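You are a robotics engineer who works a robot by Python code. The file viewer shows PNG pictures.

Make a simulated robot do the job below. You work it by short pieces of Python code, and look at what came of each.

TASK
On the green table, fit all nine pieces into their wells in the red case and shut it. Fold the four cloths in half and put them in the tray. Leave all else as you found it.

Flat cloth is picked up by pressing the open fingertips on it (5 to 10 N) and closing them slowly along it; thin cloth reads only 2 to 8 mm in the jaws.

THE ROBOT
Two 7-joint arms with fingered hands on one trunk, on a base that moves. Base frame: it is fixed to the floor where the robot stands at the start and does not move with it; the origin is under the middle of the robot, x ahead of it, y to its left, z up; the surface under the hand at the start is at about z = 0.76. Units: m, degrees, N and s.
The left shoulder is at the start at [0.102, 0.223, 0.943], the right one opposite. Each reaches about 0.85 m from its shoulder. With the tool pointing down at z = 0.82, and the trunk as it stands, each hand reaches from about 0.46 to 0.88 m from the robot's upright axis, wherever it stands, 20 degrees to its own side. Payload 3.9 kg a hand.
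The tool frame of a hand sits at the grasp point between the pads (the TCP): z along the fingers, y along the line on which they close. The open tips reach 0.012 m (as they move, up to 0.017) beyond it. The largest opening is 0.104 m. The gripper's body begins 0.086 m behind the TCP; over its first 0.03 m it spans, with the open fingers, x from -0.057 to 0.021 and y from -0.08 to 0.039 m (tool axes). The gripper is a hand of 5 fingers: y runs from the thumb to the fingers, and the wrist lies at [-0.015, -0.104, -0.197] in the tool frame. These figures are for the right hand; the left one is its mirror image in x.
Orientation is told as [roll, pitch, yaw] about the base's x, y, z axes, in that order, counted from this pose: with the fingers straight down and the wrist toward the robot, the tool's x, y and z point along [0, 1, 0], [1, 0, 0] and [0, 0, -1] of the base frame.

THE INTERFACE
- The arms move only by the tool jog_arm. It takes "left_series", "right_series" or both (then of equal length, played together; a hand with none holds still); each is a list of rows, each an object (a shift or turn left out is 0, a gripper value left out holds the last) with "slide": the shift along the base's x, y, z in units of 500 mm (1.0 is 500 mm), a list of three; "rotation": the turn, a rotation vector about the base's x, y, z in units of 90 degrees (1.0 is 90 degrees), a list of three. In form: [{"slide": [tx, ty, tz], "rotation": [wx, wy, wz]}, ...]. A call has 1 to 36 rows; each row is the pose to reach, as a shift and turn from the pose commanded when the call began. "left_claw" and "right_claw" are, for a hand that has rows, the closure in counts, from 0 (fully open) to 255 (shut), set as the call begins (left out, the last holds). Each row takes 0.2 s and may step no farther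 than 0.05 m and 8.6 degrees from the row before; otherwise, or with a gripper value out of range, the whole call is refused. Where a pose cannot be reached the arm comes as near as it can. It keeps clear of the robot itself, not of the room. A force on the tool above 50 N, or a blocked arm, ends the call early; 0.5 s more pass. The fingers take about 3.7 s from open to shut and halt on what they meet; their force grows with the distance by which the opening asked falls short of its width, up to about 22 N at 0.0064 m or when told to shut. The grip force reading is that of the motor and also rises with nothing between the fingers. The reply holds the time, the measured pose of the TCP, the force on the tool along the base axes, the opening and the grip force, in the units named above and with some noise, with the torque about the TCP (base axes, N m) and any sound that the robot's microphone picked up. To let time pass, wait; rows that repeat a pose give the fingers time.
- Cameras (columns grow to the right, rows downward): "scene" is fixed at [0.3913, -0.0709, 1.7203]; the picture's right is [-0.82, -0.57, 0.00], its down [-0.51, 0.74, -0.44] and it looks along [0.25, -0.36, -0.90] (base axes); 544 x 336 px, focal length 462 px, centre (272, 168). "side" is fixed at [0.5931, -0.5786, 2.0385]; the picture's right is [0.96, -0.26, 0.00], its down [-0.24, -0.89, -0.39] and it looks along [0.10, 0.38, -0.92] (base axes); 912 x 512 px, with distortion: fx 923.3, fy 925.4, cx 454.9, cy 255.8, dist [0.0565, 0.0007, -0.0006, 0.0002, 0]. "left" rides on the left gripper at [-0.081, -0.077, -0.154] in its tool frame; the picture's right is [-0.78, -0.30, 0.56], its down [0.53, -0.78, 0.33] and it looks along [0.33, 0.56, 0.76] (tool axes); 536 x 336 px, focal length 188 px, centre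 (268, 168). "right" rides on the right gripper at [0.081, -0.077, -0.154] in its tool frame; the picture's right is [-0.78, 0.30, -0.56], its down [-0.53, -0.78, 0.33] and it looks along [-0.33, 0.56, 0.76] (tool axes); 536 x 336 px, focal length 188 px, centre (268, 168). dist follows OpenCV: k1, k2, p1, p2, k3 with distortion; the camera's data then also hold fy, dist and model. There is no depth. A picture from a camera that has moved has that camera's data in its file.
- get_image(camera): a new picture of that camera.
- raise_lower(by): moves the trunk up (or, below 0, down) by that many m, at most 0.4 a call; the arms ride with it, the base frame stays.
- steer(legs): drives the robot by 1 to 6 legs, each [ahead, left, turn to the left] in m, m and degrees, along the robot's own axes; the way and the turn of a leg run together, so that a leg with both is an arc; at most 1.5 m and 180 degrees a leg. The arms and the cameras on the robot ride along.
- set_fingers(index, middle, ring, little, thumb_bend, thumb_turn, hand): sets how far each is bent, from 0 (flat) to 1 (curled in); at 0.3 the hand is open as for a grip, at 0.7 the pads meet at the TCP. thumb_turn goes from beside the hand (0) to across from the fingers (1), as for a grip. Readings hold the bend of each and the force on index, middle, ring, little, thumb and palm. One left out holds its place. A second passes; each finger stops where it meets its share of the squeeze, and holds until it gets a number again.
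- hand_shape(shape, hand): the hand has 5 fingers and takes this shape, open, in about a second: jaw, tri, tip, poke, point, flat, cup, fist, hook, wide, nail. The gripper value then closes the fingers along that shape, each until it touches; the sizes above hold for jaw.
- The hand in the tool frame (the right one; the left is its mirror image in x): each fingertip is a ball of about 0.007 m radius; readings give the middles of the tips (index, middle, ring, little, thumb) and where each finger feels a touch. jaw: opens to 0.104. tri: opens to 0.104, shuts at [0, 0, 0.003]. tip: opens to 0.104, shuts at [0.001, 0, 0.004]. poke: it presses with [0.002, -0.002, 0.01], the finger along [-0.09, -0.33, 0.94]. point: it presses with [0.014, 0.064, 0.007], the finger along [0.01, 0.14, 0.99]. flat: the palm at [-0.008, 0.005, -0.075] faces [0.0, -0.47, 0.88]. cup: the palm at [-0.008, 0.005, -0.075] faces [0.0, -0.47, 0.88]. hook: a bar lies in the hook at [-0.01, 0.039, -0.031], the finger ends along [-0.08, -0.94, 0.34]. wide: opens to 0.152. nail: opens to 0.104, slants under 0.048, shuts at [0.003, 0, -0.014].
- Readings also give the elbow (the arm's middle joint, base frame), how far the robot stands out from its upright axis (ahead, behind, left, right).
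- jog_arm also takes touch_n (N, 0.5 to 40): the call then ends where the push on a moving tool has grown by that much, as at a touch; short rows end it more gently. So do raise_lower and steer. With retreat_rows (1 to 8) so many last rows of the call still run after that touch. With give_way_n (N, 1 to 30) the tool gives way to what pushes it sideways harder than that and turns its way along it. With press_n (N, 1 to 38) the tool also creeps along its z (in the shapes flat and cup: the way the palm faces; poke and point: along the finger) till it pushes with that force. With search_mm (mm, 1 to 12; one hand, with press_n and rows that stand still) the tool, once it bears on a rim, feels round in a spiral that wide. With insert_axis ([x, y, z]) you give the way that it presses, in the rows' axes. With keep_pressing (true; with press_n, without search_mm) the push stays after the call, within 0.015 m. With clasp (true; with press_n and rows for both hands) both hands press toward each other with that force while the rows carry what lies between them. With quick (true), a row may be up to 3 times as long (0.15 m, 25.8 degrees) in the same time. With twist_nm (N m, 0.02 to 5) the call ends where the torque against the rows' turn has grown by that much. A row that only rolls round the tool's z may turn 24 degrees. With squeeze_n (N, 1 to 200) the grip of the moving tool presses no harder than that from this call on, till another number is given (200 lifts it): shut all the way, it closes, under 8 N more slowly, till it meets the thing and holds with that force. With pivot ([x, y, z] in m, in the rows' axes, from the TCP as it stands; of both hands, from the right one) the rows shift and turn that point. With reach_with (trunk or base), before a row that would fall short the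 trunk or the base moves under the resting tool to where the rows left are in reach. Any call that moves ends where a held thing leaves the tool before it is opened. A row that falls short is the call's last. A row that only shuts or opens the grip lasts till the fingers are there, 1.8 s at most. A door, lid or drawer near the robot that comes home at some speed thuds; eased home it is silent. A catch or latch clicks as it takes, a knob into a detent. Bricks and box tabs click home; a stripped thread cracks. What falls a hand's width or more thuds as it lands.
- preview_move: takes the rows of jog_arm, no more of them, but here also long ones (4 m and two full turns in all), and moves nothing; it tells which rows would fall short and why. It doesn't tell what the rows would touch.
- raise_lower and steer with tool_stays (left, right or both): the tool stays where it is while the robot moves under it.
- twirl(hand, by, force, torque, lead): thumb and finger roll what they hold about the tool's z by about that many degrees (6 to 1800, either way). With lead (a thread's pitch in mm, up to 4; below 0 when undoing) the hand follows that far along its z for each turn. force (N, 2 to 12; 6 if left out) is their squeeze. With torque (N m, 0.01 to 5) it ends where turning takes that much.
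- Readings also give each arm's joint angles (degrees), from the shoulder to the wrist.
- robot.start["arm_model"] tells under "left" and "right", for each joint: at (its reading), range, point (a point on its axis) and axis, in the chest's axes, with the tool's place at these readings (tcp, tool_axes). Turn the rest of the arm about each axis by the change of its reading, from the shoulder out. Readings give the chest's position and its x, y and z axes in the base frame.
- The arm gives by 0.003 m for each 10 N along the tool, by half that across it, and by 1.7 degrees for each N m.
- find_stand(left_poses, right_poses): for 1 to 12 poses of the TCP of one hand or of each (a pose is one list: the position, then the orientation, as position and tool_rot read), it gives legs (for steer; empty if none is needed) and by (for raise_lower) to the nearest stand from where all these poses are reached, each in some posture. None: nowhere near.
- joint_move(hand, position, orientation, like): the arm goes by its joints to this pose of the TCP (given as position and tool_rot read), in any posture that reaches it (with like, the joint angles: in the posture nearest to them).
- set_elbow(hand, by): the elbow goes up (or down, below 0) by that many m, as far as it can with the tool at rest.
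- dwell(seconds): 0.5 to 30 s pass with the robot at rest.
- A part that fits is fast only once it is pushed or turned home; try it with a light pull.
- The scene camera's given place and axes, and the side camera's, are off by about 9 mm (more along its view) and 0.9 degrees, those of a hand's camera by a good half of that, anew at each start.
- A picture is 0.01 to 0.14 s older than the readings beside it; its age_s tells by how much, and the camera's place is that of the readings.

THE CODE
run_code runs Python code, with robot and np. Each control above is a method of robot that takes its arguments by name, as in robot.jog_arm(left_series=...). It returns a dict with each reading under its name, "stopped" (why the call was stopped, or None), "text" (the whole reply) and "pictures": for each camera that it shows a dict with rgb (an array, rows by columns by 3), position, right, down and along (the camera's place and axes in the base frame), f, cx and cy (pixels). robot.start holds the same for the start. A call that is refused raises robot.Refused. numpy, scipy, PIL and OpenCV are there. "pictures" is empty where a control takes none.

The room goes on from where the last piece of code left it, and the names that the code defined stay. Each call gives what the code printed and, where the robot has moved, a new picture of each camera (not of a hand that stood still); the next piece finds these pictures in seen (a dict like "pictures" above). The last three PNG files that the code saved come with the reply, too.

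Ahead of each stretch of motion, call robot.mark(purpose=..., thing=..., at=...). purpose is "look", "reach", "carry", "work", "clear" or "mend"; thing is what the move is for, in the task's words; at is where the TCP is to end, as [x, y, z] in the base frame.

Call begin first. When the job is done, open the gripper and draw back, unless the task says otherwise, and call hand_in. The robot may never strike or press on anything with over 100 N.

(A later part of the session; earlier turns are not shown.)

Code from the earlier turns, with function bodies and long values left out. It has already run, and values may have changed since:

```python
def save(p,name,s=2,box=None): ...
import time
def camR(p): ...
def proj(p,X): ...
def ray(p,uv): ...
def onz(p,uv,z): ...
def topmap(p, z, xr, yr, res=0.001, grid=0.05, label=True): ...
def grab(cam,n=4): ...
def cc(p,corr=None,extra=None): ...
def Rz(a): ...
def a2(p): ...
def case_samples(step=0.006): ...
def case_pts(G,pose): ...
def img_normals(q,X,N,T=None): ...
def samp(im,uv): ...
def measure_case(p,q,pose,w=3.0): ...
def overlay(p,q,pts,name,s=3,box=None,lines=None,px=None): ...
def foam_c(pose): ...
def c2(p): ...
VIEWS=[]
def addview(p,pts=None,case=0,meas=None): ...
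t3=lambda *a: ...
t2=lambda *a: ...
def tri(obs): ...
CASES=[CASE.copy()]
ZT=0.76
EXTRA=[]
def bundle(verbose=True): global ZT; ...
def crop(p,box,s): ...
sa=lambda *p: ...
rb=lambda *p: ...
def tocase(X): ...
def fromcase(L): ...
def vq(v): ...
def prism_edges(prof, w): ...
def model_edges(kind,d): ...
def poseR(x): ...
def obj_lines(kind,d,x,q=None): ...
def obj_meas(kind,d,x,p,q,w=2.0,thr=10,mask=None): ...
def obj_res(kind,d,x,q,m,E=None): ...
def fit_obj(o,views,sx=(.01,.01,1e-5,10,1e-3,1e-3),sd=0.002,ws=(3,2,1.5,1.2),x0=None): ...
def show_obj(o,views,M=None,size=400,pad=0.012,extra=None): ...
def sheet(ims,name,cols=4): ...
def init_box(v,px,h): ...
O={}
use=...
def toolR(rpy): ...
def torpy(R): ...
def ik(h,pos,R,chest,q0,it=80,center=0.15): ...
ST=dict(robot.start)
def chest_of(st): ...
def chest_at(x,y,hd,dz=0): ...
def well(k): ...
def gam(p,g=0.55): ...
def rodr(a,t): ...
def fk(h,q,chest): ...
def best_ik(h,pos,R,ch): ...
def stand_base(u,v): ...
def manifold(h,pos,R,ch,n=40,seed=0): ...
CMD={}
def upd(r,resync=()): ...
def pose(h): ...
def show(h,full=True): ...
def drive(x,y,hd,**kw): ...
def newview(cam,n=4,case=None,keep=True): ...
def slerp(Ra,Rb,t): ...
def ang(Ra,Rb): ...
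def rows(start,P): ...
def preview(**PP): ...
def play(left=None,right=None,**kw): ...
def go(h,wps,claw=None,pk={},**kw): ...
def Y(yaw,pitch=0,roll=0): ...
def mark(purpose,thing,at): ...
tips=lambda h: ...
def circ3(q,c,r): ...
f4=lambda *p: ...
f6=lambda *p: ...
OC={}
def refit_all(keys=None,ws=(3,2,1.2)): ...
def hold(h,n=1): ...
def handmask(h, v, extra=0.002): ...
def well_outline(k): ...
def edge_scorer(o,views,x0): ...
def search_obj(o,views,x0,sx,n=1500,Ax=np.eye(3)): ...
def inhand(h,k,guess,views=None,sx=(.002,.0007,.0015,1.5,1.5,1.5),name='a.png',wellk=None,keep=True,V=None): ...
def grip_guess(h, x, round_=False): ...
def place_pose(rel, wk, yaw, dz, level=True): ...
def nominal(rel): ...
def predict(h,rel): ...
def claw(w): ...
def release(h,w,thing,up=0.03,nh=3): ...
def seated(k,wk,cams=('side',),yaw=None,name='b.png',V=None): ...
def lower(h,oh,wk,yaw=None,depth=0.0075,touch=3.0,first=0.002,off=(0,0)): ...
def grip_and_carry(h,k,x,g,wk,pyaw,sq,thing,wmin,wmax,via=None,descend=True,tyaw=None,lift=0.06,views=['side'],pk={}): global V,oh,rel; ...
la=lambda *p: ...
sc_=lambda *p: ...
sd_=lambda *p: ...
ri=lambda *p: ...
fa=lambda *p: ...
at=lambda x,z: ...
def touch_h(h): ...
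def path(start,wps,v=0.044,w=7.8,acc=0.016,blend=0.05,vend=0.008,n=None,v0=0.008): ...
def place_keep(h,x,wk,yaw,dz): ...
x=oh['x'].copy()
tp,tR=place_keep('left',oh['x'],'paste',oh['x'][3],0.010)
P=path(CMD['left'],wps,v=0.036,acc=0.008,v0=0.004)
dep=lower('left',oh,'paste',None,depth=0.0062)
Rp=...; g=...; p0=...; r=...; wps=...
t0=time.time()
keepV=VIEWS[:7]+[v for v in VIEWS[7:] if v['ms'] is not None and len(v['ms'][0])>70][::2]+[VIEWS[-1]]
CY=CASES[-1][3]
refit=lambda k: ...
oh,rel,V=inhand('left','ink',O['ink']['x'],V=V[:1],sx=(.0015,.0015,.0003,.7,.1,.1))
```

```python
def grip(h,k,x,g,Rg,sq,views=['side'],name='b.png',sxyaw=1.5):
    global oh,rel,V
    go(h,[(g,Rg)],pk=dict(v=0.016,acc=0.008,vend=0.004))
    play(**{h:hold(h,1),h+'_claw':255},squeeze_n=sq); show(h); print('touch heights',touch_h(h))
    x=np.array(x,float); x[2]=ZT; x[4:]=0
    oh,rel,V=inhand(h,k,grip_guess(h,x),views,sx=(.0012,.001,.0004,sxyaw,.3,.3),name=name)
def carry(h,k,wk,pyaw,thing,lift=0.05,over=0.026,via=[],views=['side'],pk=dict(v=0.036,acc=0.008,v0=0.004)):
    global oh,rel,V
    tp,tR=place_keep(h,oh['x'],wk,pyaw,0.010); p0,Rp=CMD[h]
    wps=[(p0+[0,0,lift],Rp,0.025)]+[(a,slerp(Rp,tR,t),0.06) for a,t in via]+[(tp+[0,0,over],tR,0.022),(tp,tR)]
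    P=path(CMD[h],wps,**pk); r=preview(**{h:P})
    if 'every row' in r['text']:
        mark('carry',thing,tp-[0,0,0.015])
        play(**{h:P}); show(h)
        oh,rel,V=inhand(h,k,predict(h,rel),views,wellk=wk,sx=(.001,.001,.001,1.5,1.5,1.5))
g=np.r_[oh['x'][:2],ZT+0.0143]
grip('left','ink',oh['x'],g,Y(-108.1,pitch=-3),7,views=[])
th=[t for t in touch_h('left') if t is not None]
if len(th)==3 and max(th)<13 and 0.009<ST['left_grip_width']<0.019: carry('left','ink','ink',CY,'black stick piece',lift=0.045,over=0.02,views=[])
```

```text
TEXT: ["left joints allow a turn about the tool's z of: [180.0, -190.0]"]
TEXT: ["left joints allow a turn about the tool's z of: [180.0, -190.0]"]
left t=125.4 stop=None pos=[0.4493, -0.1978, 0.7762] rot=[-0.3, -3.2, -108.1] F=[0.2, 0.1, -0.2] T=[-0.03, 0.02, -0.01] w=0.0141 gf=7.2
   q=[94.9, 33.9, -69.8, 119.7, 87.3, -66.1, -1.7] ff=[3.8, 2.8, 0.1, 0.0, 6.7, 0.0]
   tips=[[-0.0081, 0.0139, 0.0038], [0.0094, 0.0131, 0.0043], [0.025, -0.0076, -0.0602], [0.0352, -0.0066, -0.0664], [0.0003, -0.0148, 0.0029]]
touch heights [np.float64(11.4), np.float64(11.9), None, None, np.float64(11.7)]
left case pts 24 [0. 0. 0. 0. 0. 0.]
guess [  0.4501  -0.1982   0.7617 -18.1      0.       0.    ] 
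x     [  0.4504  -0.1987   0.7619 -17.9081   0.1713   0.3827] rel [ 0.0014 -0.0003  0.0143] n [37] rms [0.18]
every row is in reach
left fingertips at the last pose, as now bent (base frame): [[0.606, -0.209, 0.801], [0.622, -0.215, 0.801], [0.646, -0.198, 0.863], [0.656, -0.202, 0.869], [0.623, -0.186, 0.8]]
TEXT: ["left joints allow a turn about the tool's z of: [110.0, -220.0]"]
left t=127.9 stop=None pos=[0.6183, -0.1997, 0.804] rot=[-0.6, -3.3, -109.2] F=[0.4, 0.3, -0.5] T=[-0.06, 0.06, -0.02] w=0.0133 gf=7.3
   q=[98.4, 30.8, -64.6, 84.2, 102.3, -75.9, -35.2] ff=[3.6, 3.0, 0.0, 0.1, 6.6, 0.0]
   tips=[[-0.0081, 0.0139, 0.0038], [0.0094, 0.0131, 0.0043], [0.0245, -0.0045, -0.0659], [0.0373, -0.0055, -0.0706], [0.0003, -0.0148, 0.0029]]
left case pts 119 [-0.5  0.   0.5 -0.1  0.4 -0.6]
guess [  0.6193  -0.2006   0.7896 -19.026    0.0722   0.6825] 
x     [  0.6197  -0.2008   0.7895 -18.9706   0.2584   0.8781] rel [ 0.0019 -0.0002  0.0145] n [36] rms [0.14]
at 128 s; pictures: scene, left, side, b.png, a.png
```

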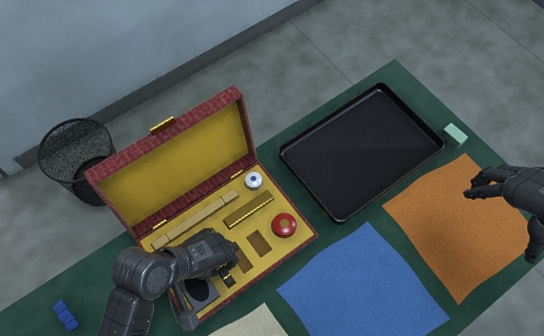

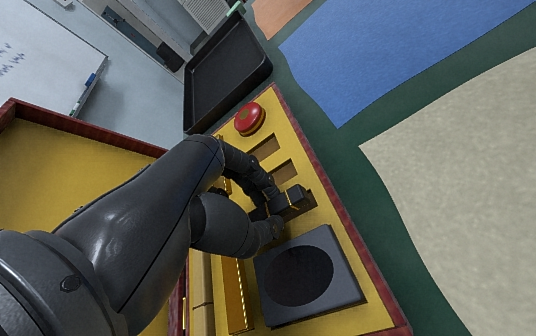

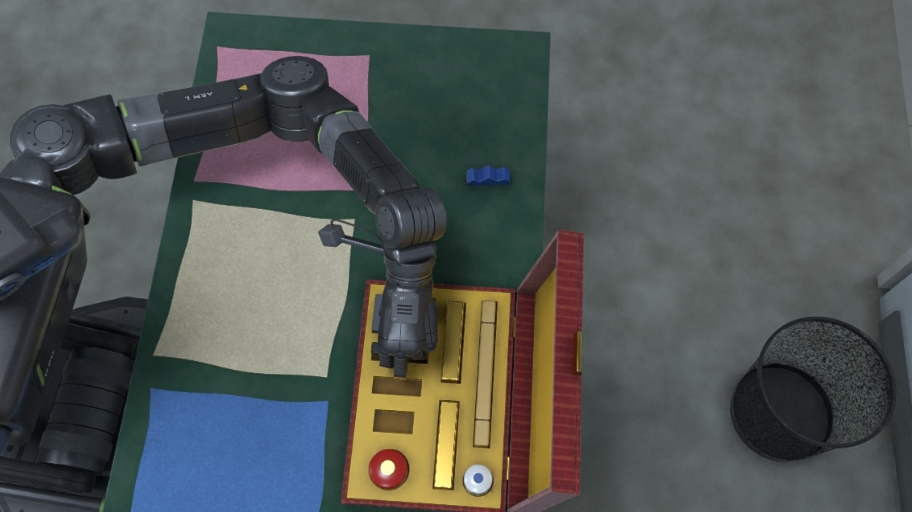

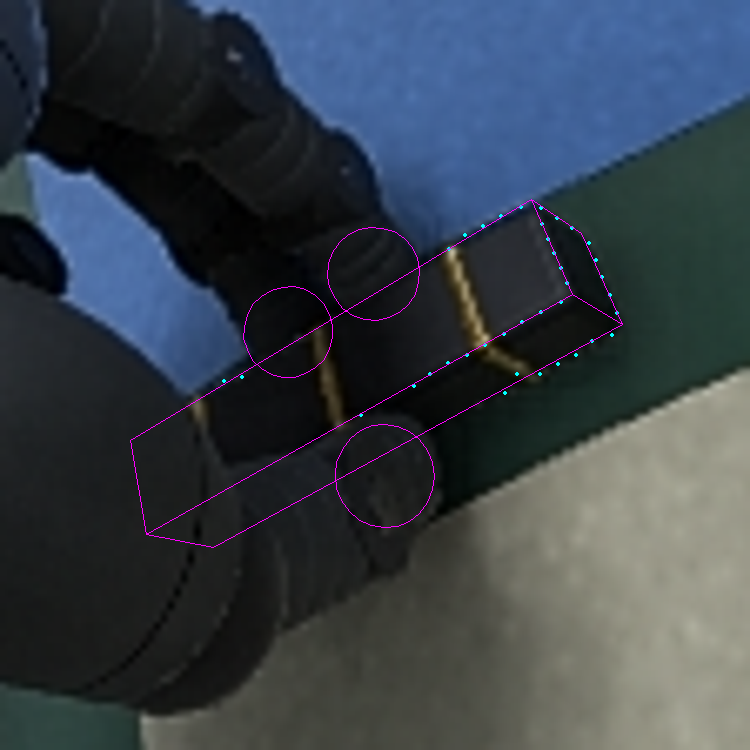

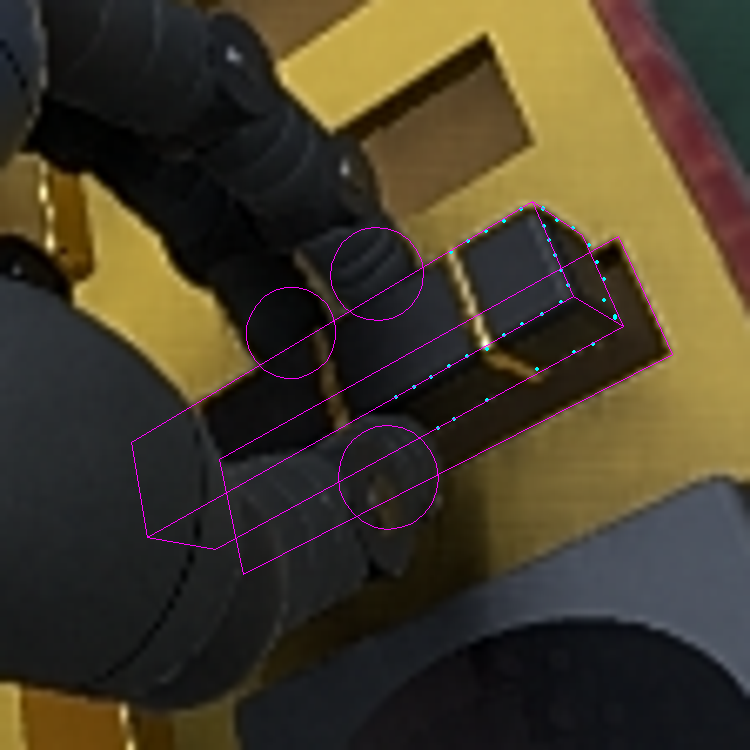

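```python
dep=lower('left',oh,'ink',CY,depth=0.0045,touch=2.5)
if dep<-0.003:
    release('left',0.023,'black stick piece',up=0.036)
    o=O['rest']; g=np.r_[o['x'][:2],ZT+0.015]; Rg=Y(o['x'][3]-90,pitch=-3)
    p0,Rp=CMD['left']
    wps=[(g+[-0.02,-0.03,0.058],Rg,0.035),(g+[0,0,0.034],Rg)]
    r=preview(left=path(CMD['left'],wps+[(g,Rg)]))
    mark('reach','blue piece',g)
    if 'every row' in r['text']:
        go('left',wps,claw=claw(0.038)); show('left')
        oh,rel,V=inhand('left','rest',o['x'],['side'],sx=(.002,.002,.0003,.7,.1,.1))
        seated('ink','ink',('side','scene'));
```

```text
offset mm [ 0.2 -0.1  9.8] dyaw -0.34
TEXT: ["left joints allow a turn about the tool's z of: [120.0, -220.0]", "stopped in row 6 (left hand): the force on the tool changed by as much as was asked; the commanded pose now lies on the row's line, as far along as the tool got"]
left t=129.8 stop=stopped in row 6 (left hand): the force on the tool changed by as much as was asked; the commanded pose now lies on the row's line, as far along as the tool got pos=[0.6188, -0.199, 0.7913] rot=[-0.6, -3.2, -109.7] F=[0.2, 0.2, -0.1] T=[-0.02, 0.02, -0.01] w=0.0133 gf=7.3
   q=[97.1, 30.9, -64.7, 84.2, 101.8, -75.4, -36.5] ff=[3.6, 3.0, 0.1, 0.1, 6.9, 0.0]
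   tips=[[-0.0081, 0.0139, 0.0038], [0.0094, 0.0131, 0.0043], [0.0245, -0.0045, -0.0659], [0.0373, -0.0055, -0.0706], [0.0003, -0.0148, 0.0029]]
piece bottom rel foam mm -2.9
at 130 s; pictures: scene, left, side
```

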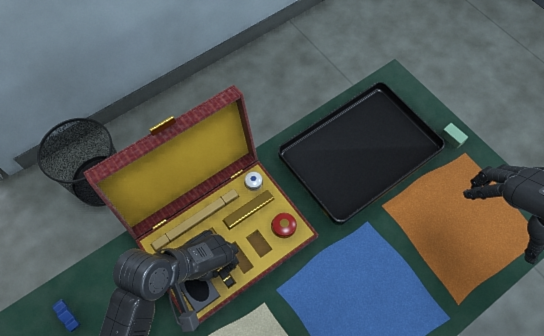

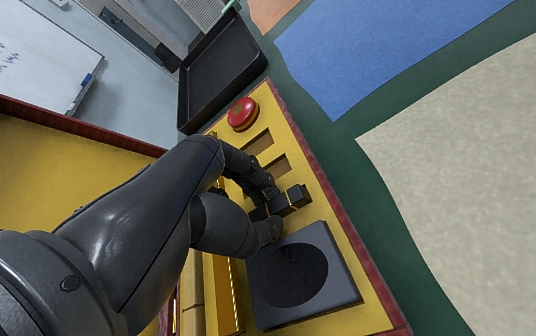

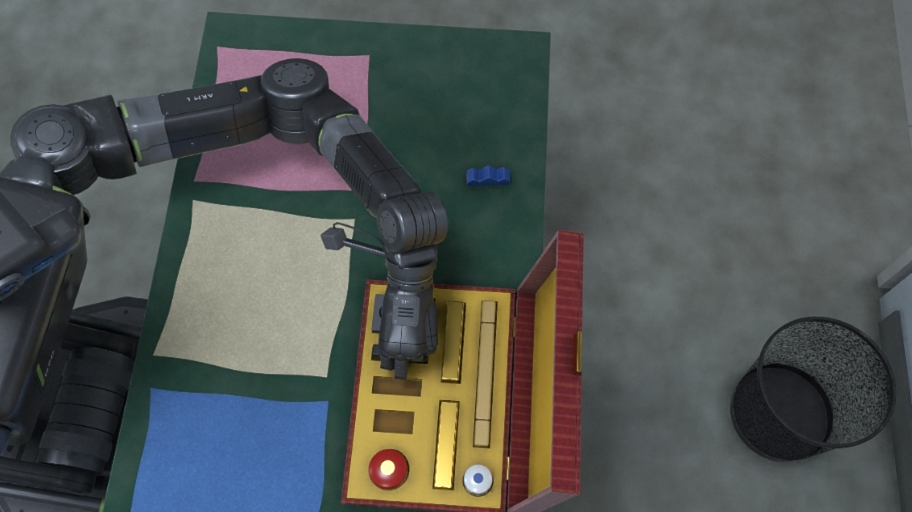

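```python
release('left',0.022,'black stick piece',up=0.036)
o=O['rest']; g=np.r_[o['x'][:2],ZT+0.015]; Rg=Y(o['x'][3]-90,pitch=-3)
p0,Rp=CMD['left']
wps=[(g+[-0.02,-0.03,0.058],Rg,0.035),(g+[0,0,0.034],Rg)]
r=preview(left=path(CMD['left'],wps+[(g,Rg)]))
mark('reach','blue piece',g)
if 'every row' in r['text']:
    go('left',wps,claw=claw(0.038)); show('left')
    oh,rel,V=inhand('left','rest',o['x'],['side'],sx=(.002,.002,.0003,.7,.1,.1))
    seated('ink','ink',('side','scene'));
```

```text
TEXT: ["left joints allow a turn about the tool's z of: [80.0, -220.0]"]
every row is in reach
left fingertips at the last pose, as now bent (base frame): [[0.809, 0.027, 0.773], [0.826, 0.023, 0.773], [0.848, 0.047, 0.832], [0.859, 0.046, 0.838], [0.826, 0.061, 0.772]]
TEXT: ["left joints allow a turn about the tool's z of: [0.0, -210.0]"]
left t=134.7 stop=None pos=[0.8219, 0.043, 0.8106] rot=[0.3, -3.1, -103.7] F=[0.0, 0.3, -0.2] T=[-0.07, 0.0, 0.01] w=0.0377 gf=0.0
   q=[107.1, 35.4, -59.3, 28.2, 103.6, -99.8, -83.0] ff=[0.0, 0.1, 0.0, 0.1, 0.1, 0.1]
   tips=[[-0.0094, 0.0255, 0.0046], [0.0086, 0.0261, 0.0041], [0.0253, -0.0064, -0.0566], [0.0361, -0.0087, -0.062], [-0.0003, -0.0273, 0.0026]]
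left case pts 223 [-0.3  0.   0.6 -0.4  1.4  0. ]
guess [  0.8222   0.0434   0.7617 -13.5263   0.       0.    ] 
x     [  0.8222   0.0436   0.7614 -13.4564  -0.0684  -0.5336] rel [-0.0001 -0.0033  0.0491] n [64, 17] rms [0.23, 0.2]
ink rel well mm [-0.4  0.5 -7.7] angles [-1.2 -0.4  0.1]
at 135 s; pictures: scene, left, side, a.png, b.png
```

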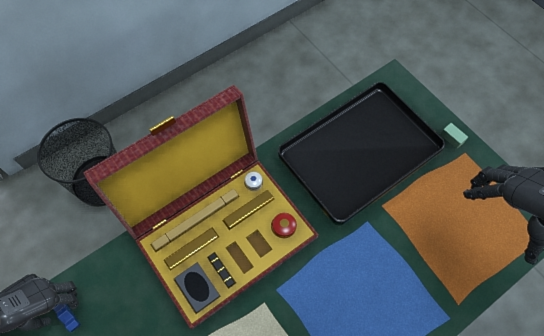

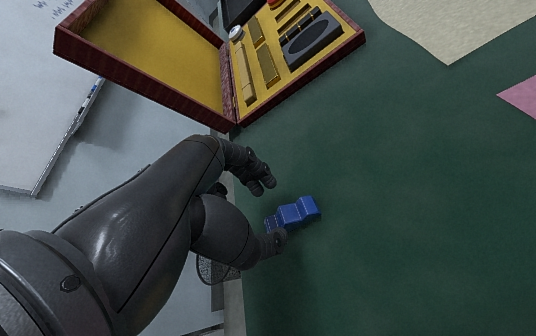

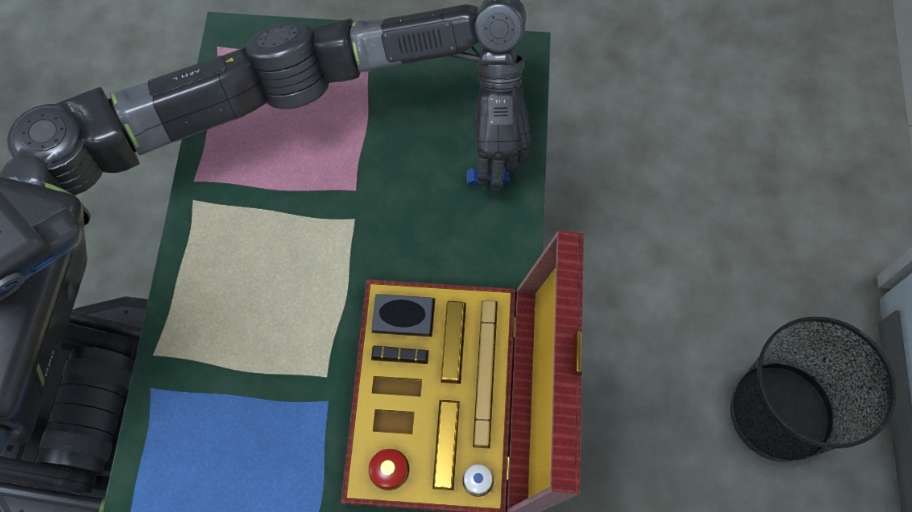

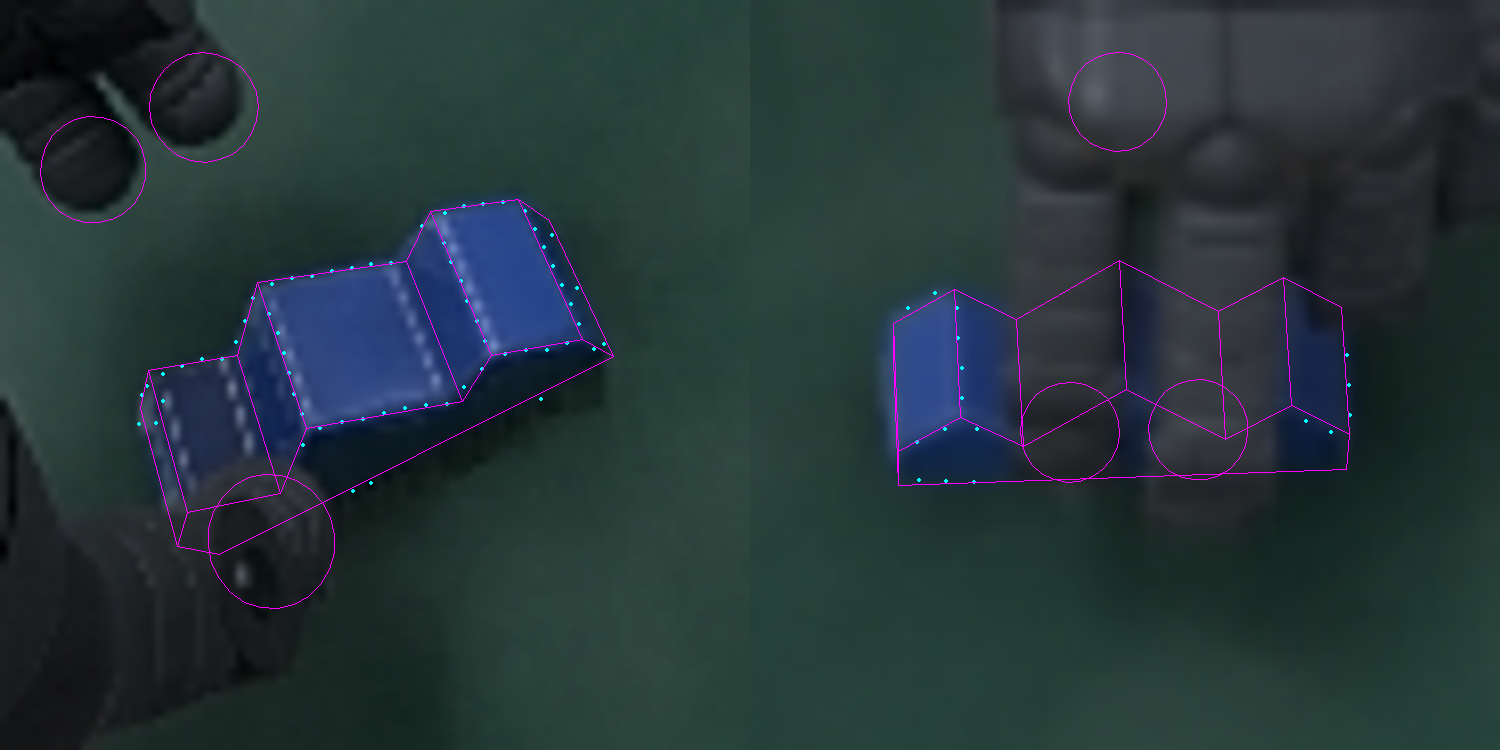

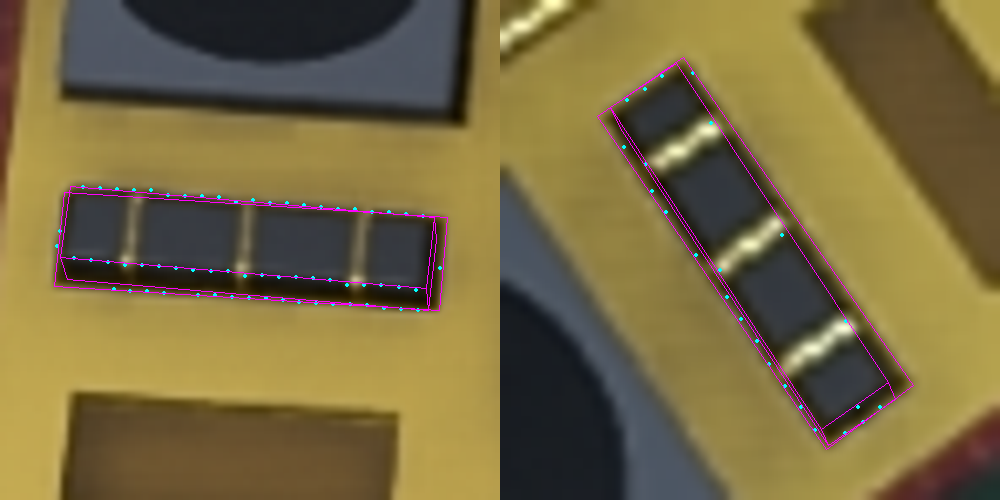

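```python
g=np.r_[oh['x'][:2],ZT+0.0145]
grip('left','rest',oh['x'],g,CMD['left'][1],8,views=[])
th=[t for t in touch_h('left') if t is not None]
if len(th)==3 and max(th)<14 and 0.015<ST['left_grip_width']<0.024: carry('left','rest','rest',CY,'blue piece',lift=0.05,over=0.022,views=[],via=[(fromcase([0.0,0.22,0.047]),0.4)])
```

```text
TEXT: ["left joints allow a turn about the tool's z of: [0.0, -210.0]"]
TEXT: ["left joints allow a turn about the tool's z of: [0.0, -210.0]"]
left t=138.5 stop=None pos=[0.8215, 0.0427, 0.7758] rot=[0.3, -3.1, -103.7] F=[0.4, 0.1, -0.3] T=[-0.04, 0.04, -0.02] w=0.0178 gf=8.1
   q=[102.6, 36.5, -58.1, 30.8, 103.4, -96.9, -83.8] ff=[3.8, 3.6, 0.1, 0.0, 7.2, 0.1]
   tips=[[-0.0076, 0.0155, 0.0045], [0.008, 0.0148, 0.0038], [0.0253, -0.0078, -0.061], [0.0352, -0.0084, -0.0669], [0.0002, -0.0163, 0.0034]]
touch heights [np.float64(10.9), np.float64(11.0), None, None, np.float64(11.4)]
left case pts 166 [-0.3 -0.2  0.4 -0.7  0.7  1.1]
guess [  0.8219   0.0424   0.7617 -13.7      0.       0.    ] 
x     [  0.8214   0.0422   0.7614 -13.743    0.2156  -0.3642] rel [-0.     -0.0003  0.0144] n [53] rms [0.17]
every row is in reach
left fingertips at the last pose, as now bent (base frame): [[0.592, -0.255, 0.8], [0.607, -0.26, 0.801], [0.631, -0.242, 0.864], [0.641, -0.244, 0.87], [0.61, -0.227, 0.8]]
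TEXT: ["left joints allow a turn about the tool's z of: [70.0, -210.0]"]
left t=142.8 stop=None pos=[0.6049, -0.2437, 0.8038] rot=[0.0, -3.2, -109.3] F=[0.1, 0.1, -0.9] T=[-0.04, 0.03, -0.01] w=0.0178 gf=8.2
   q=[99.5, 24.3, -65.8, 81.1, 99.4, -74.2, -32.4] ff=[3.8, 3.5, 0.1, 0.0, 7.2, 0.0]
   tips=[[-0.0076, 0.0155, 0.0045], [0.008, 0.0148, 0.0038], [0.0251, -0.0059, -0.066], [0.0374, -0.0065, -0.0711], [0.0003, -0.0182, 0.0025]]
left case pts 92 [-0.1 -0.2  0.8 -1.  -0.8  0.8]
guess [  0.6047  -0.2442   0.7894 -19.3591   0.1153  -0.0647] 
x     [  0.6051  -0.2441   0.7892 -19.0927   0.4542  -0.3465] rel [ 0.0003 -0.0005  0.0146] n [65] rms [0.18]
at 143 s; pictures: scene, left, side, b.png, a.png
```

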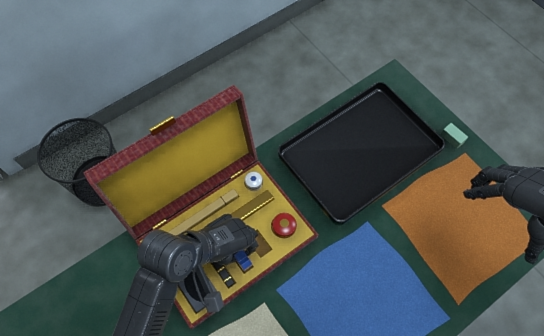

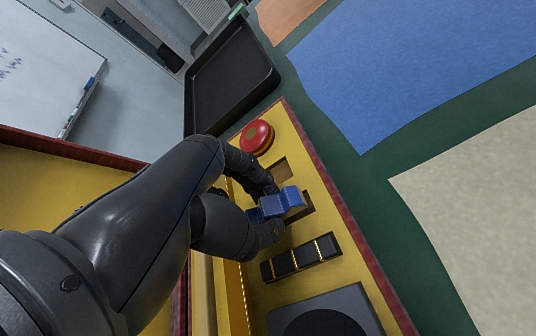

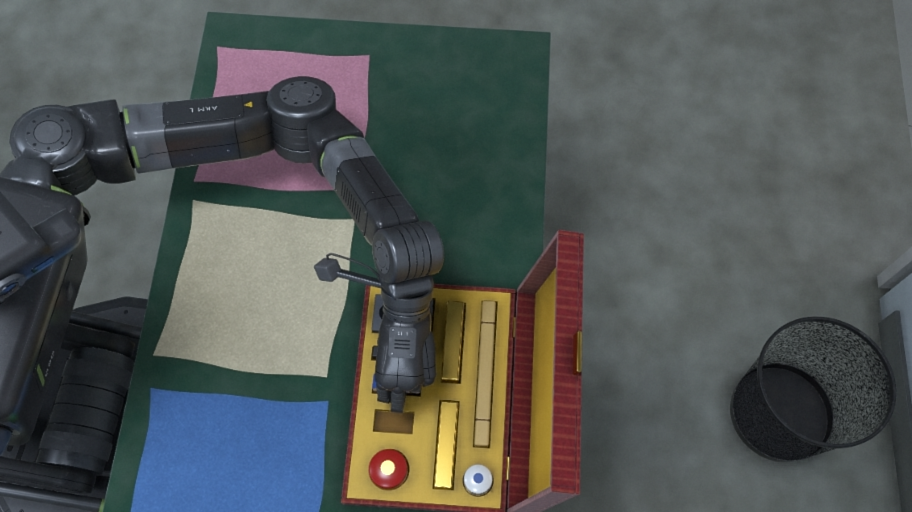

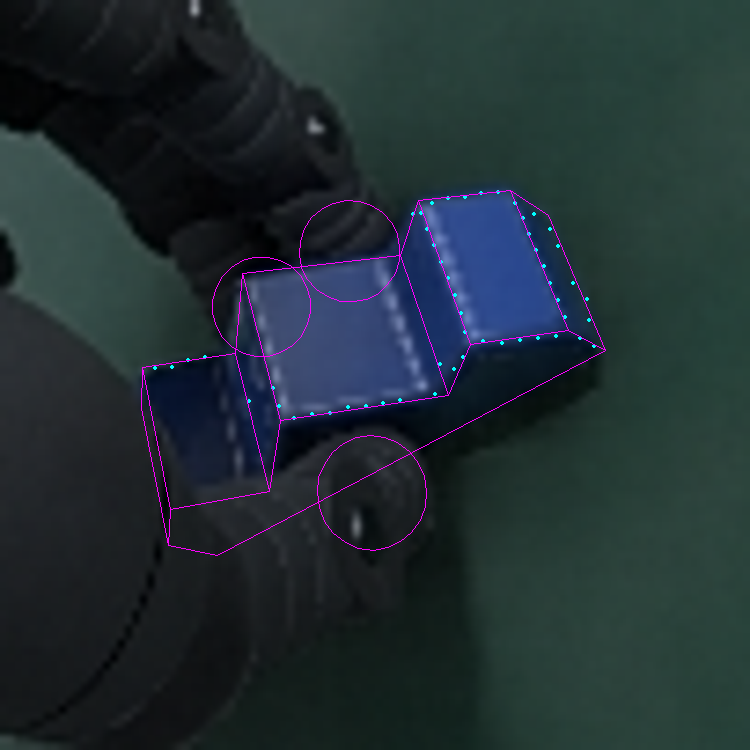

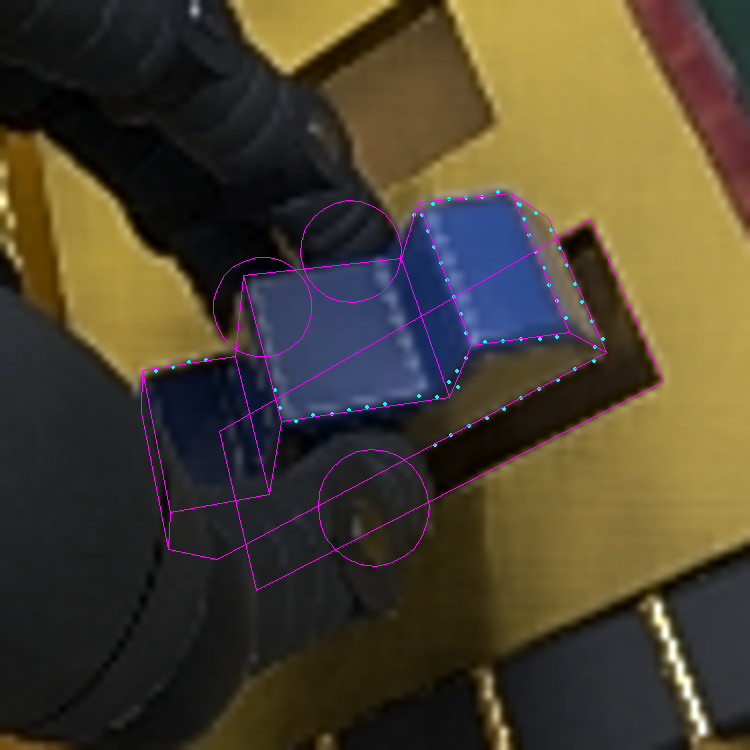

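```python
dep=lower('left',oh,'rest',CY,depth=0.0035,touch=2.5)
if dep<-0.002:
    release('left',0.028,'blue piece',up=0.045)
    vchk=newview('left',6,keep=False)
    pk_=fromcase([-0.13,0.31,0.11]); mark('clear','blue piece',pk_)
    wps=[(pk_,Y(CY-15))]
    r=preview(left=path(CMD['left'],wps))
    go('left',wps,claw=claw(0.045)); show('left')
    sheet(seated('rest','rest',('side','scene'),None,None),'b.png',2)
    save(gam(vchk['p'],0.8),'a.png',5,(170,90,400,336))
```

```text
offset mm [ 0.7 -0.8  9.5] dyaw -0.22
TEXT: ["left joints allow a turn about the tool's z of: [80.0, -210.0]"]
left t=144.5 stop=None pos=[0.604, -0.2426, 0.7912] rot=[0.0, -3.2, -109.2] F=[0.8, 0.8, 0.7] T=[-0.05, 0.03, -0.02] w=0.0178 gf=8.2
   q=[98.1, 24.7, -66.1, 81.9, 98.6, -73.2, -32.7] ff=[3.7, 3.7, 0.0, 0.1, 8.7, 0.0]
   tips=[[-0.0076, 0.0155, 0.0045], [0.008, 0.0148, 0.0038], [0.0251, -0.0059, -0.066], [0.0374, -0.0065, -0.0711], [0.0003, -0.0182, 0.0025]]
piece bottom rel foam mm -3.1
TEXT: ["left joints allow a turn about the tool's z of: [70.0, -200.0]"]
left case pts 113 [ 0.   0.1  0.8  0.  -1.2  0.5]
every row is in reach
left fingertips at the last pose, as now bent (base frame): [[0.642, 0.053, 0.884], [0.652, 0.067, 0.885], [0.638, 0.097, 0.948], [0.644, 0.107, 0.954], [0.612, 0.085, 0.886]]
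TEXT: ["left joints allow a turn about the tool's z of: [190.0, -150.0]"]
left t=149.9 stop=None pos=[0.6299, 0.0729, 0.8895] rot=[0.0, -0.1, -34.2] F=[0.1, 0.2, 0.4] T=[0.0, 0.04, -0.03] w=0.0425 gf=0.0
   q=[107.3, 76.2, -58.4, 122.6, 84.5, -85.2, 35.0] ff=[0.0, 0.0, 0.0, 0.0, 0.1, 0.1]
   tips=[[-0.008, 0.0285, 0.005], [0.0077, 0.0302, 0.0041], [0.0254, -0.0071, -0.0561], [0.0355, -0.008, -0.062], [-0.0001, -0.0298, 0.0028]]
rest rel well mm [-0.3 -0.6 -8. ] angles [ 0.2  0.9 -0.1]
at 150 s; pictures: scene, left, side, b.png, a.png
```

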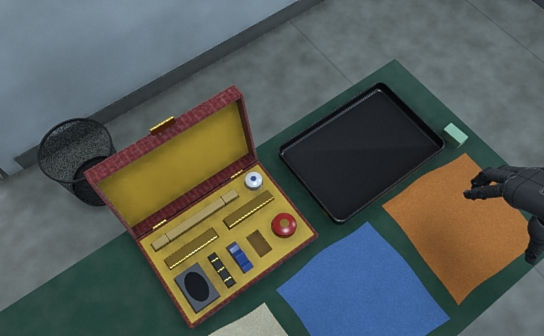

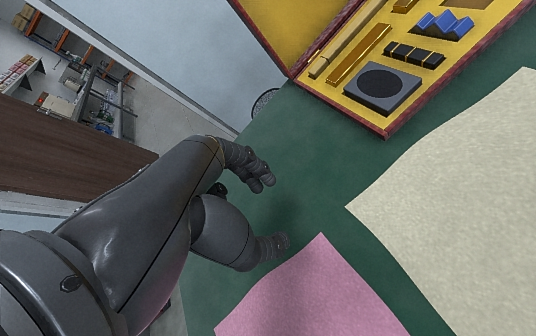

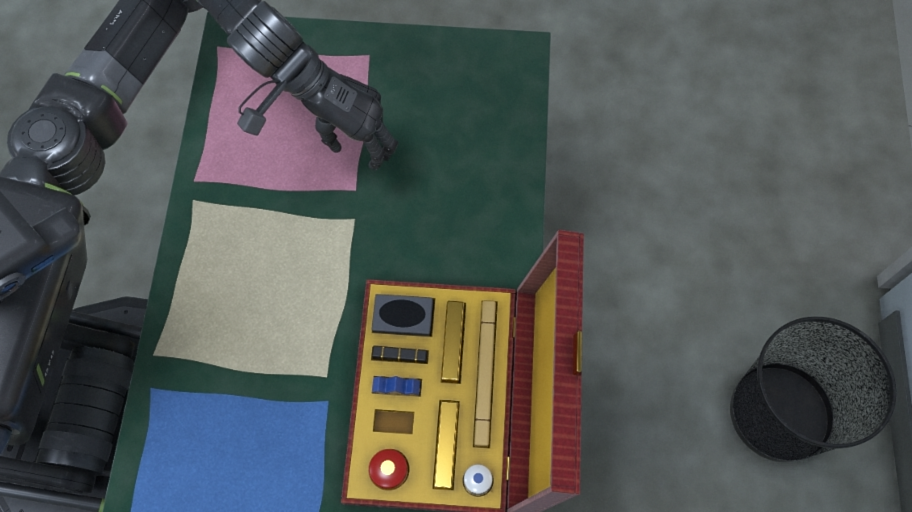

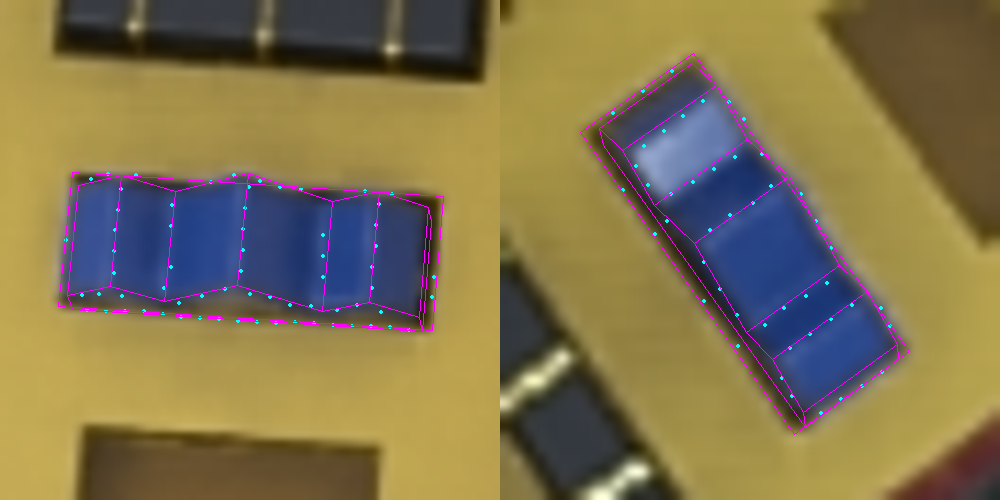

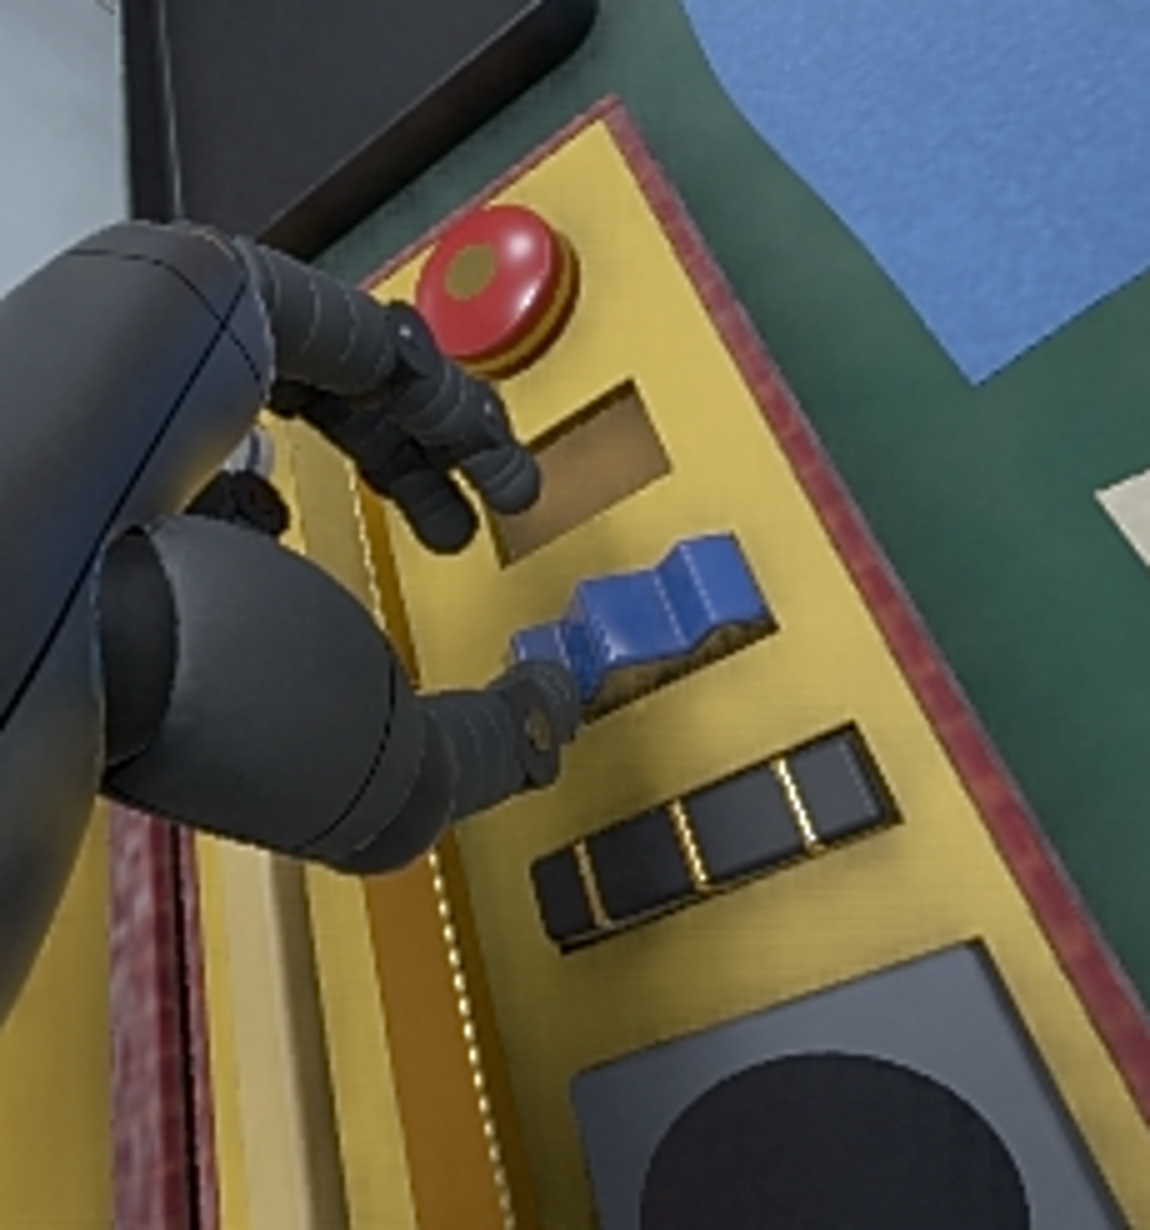

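```python
ch=chest_of(ST); o=O['seal']; Rg=Y(o['x'][3],pitch=-1.5); gp=np.r_[o['x'][:2],ZT+0.13]
q0=np.array(ST['right_joint angles'])
for seed in ([100,83,-73,77,97,-63,-17],[70,75,-30,77,85,-75,-18]):
    q1,e,m,pts=ik('right',gp,Rg,ch,seed,60,center=0); print(np.round(q1),e,m,np.round(tocase(pts[3]),3))
    for t in np.linspace(0,1,9):
        p,R,pts,_=fk('right',q0+(q1-q0)*t,ch); print('  ',np.round(tocase(p),2),'elbow',np.round(tocase(pts[3]),2),'wrist',np.round(tocase(pts[5]),2),'z',np.round(R[:,2],2))
```

```text
[112.  77. -66.  69.  92. -79. -16.] 3.644740005947465e-16 36.265401902142 [-0.48  -0.512  0.178]
   [-0.31 -0.29  0.31] elbow [-0.59 -0.47  0.33] wrist [-0.42 -0.3   0.51] z [ 0.  0. -1.]
   [-0.29 -0.24  0.37] elbow [-0.61 -0.49  0.3 ] wrist [-0.42 -0.37  0.5 ] z [ 0.31  0.62 -0.72]
   [-0.28 -0.26  0.49] elbow [-0.61 -0.5   0.26] wrist [-0.41 -0.44  0.48] z [0.44 0.9  0.01]
   [-0.27 -0.38  0.59] elbow [-0.61 -0.51  0.23] wrist [-0.4  -0.5   0.45] z [0.33 0.58 0.75]
   [-0.24 -0.55  0.59] elbow [-0.59 -0.52  0.2 ] wrist [-0.38 -0.55  0.41] z [ 0.13 -0.16  0.98]
   [-0.18 -0.69  0.48] elbow [-0.57 -0.52  0.18] wrist [-0.34 -0.58  0.37] z [ 0.05 -0.82  0.57]
   [-0.12 -0.73  0.33] elbow [-0.54 -0.52  0.17] wrist [-0.3  -0.6   0.34] z [ 0.11 -0.98 -0.17]
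   [-0.09 -0.67  0.19] elbow [-0.51 -0.52  0.17] wrist [-0.26 -0.6   0.32] z [ 0.15 -0.61 -0.78]
   [-0.11 -0.57  0.11] elbow [-0.48 -0.51  0.18] wrist [-0.22 -0.59  0.31] z [ 0.03 -0.01 -1.  ]
[ 88.  70. -28.  69.  78. -89. -17.] 2.872761502747551e-16 26.282976660180694 [-0.454 -0.505  0.139]
   [-0.31 -0.29  0.31] elbow [-0.59 -0.47  0.33] wrist [-0.42 -0.3   0.51] z [ 0.  0. -1.]
   [-0.29 -0.23  0.38] elbow [-0.6  -0.49  0.3 ] wrist [-0.42 -0.37  0.51] z [ 0.34  0.61 -0.72]
   [-0.29 -0.25  0.51] elbow [-0.6  -0.5   0.26] wrist [-0.41 -0.44  0.49] z [0.44 0.9  0.01]
   [-0.29 -0.37  0.61] elbow [-0.59 -0.51  0.23] wrist [-0.4  -0.49  0.46] z [0.28 0.6  0.75]
   [-0.26 -0.55  0.62] elbow [-0.58 -0.52  0.2 ] wrist [-0.38 -0.54  0.43] z [ 0.03 -0.12  0.99]
   [-0.21 -0.7   0.52] elbow [-0.55 -0.52  0.17] wrist [-0.35 -0.58  0.39] z [-0.08 -0.8   0.6 ]
   [-0.15 -0.75  0.35] elbow [-0.52 -0.52  0.15] wrist [-0.31 -0.6   0.36] z [ 0.01 -0.99 -0.14]
   [-0.11 -0.69  0.2 ] elbow [-0.49 -0.51  0.14] wrist [-0.27 -0.6   0.33] z [ 0.11 -0.63 -0.77]
   [-0.11 -0.57  0.11] elbow [-0.45 -0.5   0.14] wrist [-0.22 -0.59  0.31] z [ 0.03 -0.01 -1.  ]
at 150 s; pictures: none, as the robot has not moved
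```

```python
def follow(h,q,start,wps,ch,center=0.15):
    P=path(start,wps); worst=0;mm=999
    for p,R in P:
        q,e,m,pts=ik(h,p,R,ch,q,25,center); worst=max(worst,e);mm=min(mm,m)
    return q,worst,mm,pts
for u,v,hd in [(-0.63,0.04,-23.2),(-0.63,-0.145,-19.3),(-0.63,-0.2,-19.3),(-0.63,-0.26,-19.3)]:
    ch=chest_at(*stand_base(u,v),hd); print(u,v,hd)
    for roll in (0,15,-15):
        Rg=Y(o['x'][3],pitch=-1.5,roll=roll); q=q0; st=fk('right',q0,ch)[:2]
        q,e,m,pts=follow('right',q,st,[(o['x'][:3]+[0,0,0.02],Rg)],ch)
        q2,e2,m2,pts2=follow('right',q,(o['x'][:3]+[0,0,0.02],Rg),[(well('seal')+[0,0,0.02],Y(CY,pitch=-1.5,roll=roll))],ch)
        print('  roll',roll,np.round(q),round(e,3),round(m),'elbow z',round(pts[3][2],2),'|',np.round(q2),round(e2,3),round(m2))
```

```text
-0.63 0.04 -23.2
  roll 0 [  68.   80.  -33.   76.  -90.   67. -171.] 0.094 1 elbow z 0.91 | [ 121.   28.  -96.  107. -117.   78. -101.] 0.082 1
  roll 15 [  68.   70.  -21.   60.  -87.   80. -171.] 0.116 1 elbow z 0.88 | [ 112.   37.  -87.  111. -119.   69. -100.] 0.104 1
  roll -15 [   1.  103.   10.   89.  -89.   42. -171.] 0.053 1 elbow z 1.01 | [ -53.  146.   78.  106. -116.   87. -101.] 0.12 1
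-0.63 -0.145 -19.3
  roll 0 [  16.  108.   -4.  113.  -92.   40. -155.] 0.0 17 elbow z 1.04 | [ -55.  146.   81.  102. -115.   84.  -80.] 0.253 1
  roll 15 [   9.   86.   17.  105.  -85.   58. -167.] 0.0 5 elbow z 0.92 | [ -57.  146.   80.  105. -119.   70.  -75.] 0.195 1
  roll -15 [   8.  121.   -2.  120. -113.   39. -133.] 0.0 17 elbow z 1.1 | [ -56.  146.   81.  100. -112.   98.  -84.] 0.312 1
-0.63 -0.2 -19.3
  roll 0 [   6.  115.    4.  119.  -99.   37. -138.] 0.0 18 elbow z 1.08 | [ -56.  146.   82.  101. -115.   87.  -75.] 0.324 1
  roll 15 [  10.   99.    7.  113.  -84.   44. -155.] 0.0 17 elbow z 0.99 | [ -57.  146.   81.  103. -120.   73.  -70.] 0.269 1
  roll -15 [  -1.  122.   11.  125. -117.   47. -123.] 0.0 14 elbow z 1.1 | [ -56.  146.   82.   98. -111.  101.  -78.] 0.38 1
-0.63 -0.26 -19.3
  roll 0 [  -5.  120.   16.  125. -108.   40. -121.] 0.0 15 elbow z 1.09 | [ -57.  146.   83.   99. -114.   90.  -69.] 0.401 1
  roll 15 [  -1.  110.   13.  120.  -90.   34. -138.] 0.0 17 elbow z 1.05 | [ -58.  146.   82.  102. -121.   77.  -64.] 0.35 1
  roll -15 [ -12.  127.   24.  128. -119.   54. -112.] 0.0 12 elbow z 1.11 | [ -57.  146.   83.   96. -109.  103.  -72.] 0.454 1
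at 150 s; pictures: none, as the robot has not moved
```

```python
for u,v,hd in [(-0.63,-0.145,-19.3),(-0.65,-0.19,-19.3),(-0.65,-0.24,-19.3)]:
    ch=chest_at(*stand_base(u,v),hd); print(u,v,hd)
    for roll in (0,-10):
        Rg=Y(o['x'][3],pitch=-1.5,roll=roll)
        for seed in ([120,80,-100,110,-90,45,-160],[150,70,-135,110,-90,45,-150]):
            q,e,m,pts=ik('right',o['x'][:3]+[0,0,0.02],Rg,ch,seed,80,0.1)
            q2,e2,m2,pts2=follow('right',q,(o['x'][:3]+[0,0,0.02],Rg),[(well('seal')+[0,0,0.02],Y(CY,pitch=-1.5,roll=roll))],ch)
            print('  roll',roll,np.round(q),round(e,3),round(m),'elbow z',round(pts[3][2],2),'|',np.round(q2),round(e2,3),round(m2))
```

```text
-0.63 -0.145 -19.3
  roll 0 [  85.   89.  -59.  113. -102.   60. -158.] 0.0 14 elbow z 0.94 | [ 126.    1. -101.   88. -111.   79.  -89.] 0.0 17
  roll 0 [  88.   89.  -63.  113. -102.   60. -158.] 0.0 14 elbow z 0.94 | [ 126.    1. -101.   88. -111.   79.  -89.] 0.0 17
  roll -10 [  88.   87.  -62.  118. -114.   66. -153.] 0.0 19 elbow z 0.94 | [ 128.   -5. -104.   81. -108.   84.  -95.] 0.0 18
  roll -10 [  91.   87.  -65.  118. -114.   66. -153.] 0.0 19 elbow z 0.94 | [ 128.   -5. -104.   81. -108.   84.  -95.] 0.0 18
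-0.65 -0.19 -19.3
  roll 0 [  92.   82.  -65.  114. -108.   64. -149.] 0.0 23 elbow z 0.93 | [ 125.   -7. -101.   75. -110.   77.  -94.] 0.0 16
  roll 0 [  94.   82.  -68.  114. -107.   64. -149.] 0.0 23 elbow z 0.93 | [ 125.   -7. -101.   75. -110.   77.  -94.] 0.0 16
  roll -10 [  97.   79.  -70.  118. -118.   71. -146.] 0.0 26 elbow z 0.93 | [ 126.  -14. -103.   66. -108.   83. -101.] 0.0 9
  roll -10 [  99.   79.  -72.  118. -118.   71. -146.] 0.0 26 elbow z 0.94 | [ 126.  -14. -103.   66. -108.   83. -101.] 0.0 9
-0.65 -0.24 -19.3
  roll 0 [  97.   77.  -70.  119. -112.   68. -140.] 0.0 25 elbow z 0.93 | [ 124.  -17. -101.   62. -109.   77.  -97.] 0.0 6
  roll 0 [  99.   77.  -72.  119. -112.   68. -139.] 0.0 25 elbow z 0.93 | [ 124.  -17. -101.   62. -109.   77.  -97.] 0.0 6
  roll -10 [ 102.   73.  -76.  122. -121.   76. -137.] 0.0 22 elbow z 0.93 | [ 123.  -22. -101.   51. -109.   84. -106.] 0.025 1
  roll -10 [ 104.   73.  -78.  122. -121.   76. -137.] 0.0 22 elbow z 0.94 | [ 123.  -22. -101.   51. -109.   84. -106.] 0.025 1
at 150 s; pictures: none, as the robot has not moved
```

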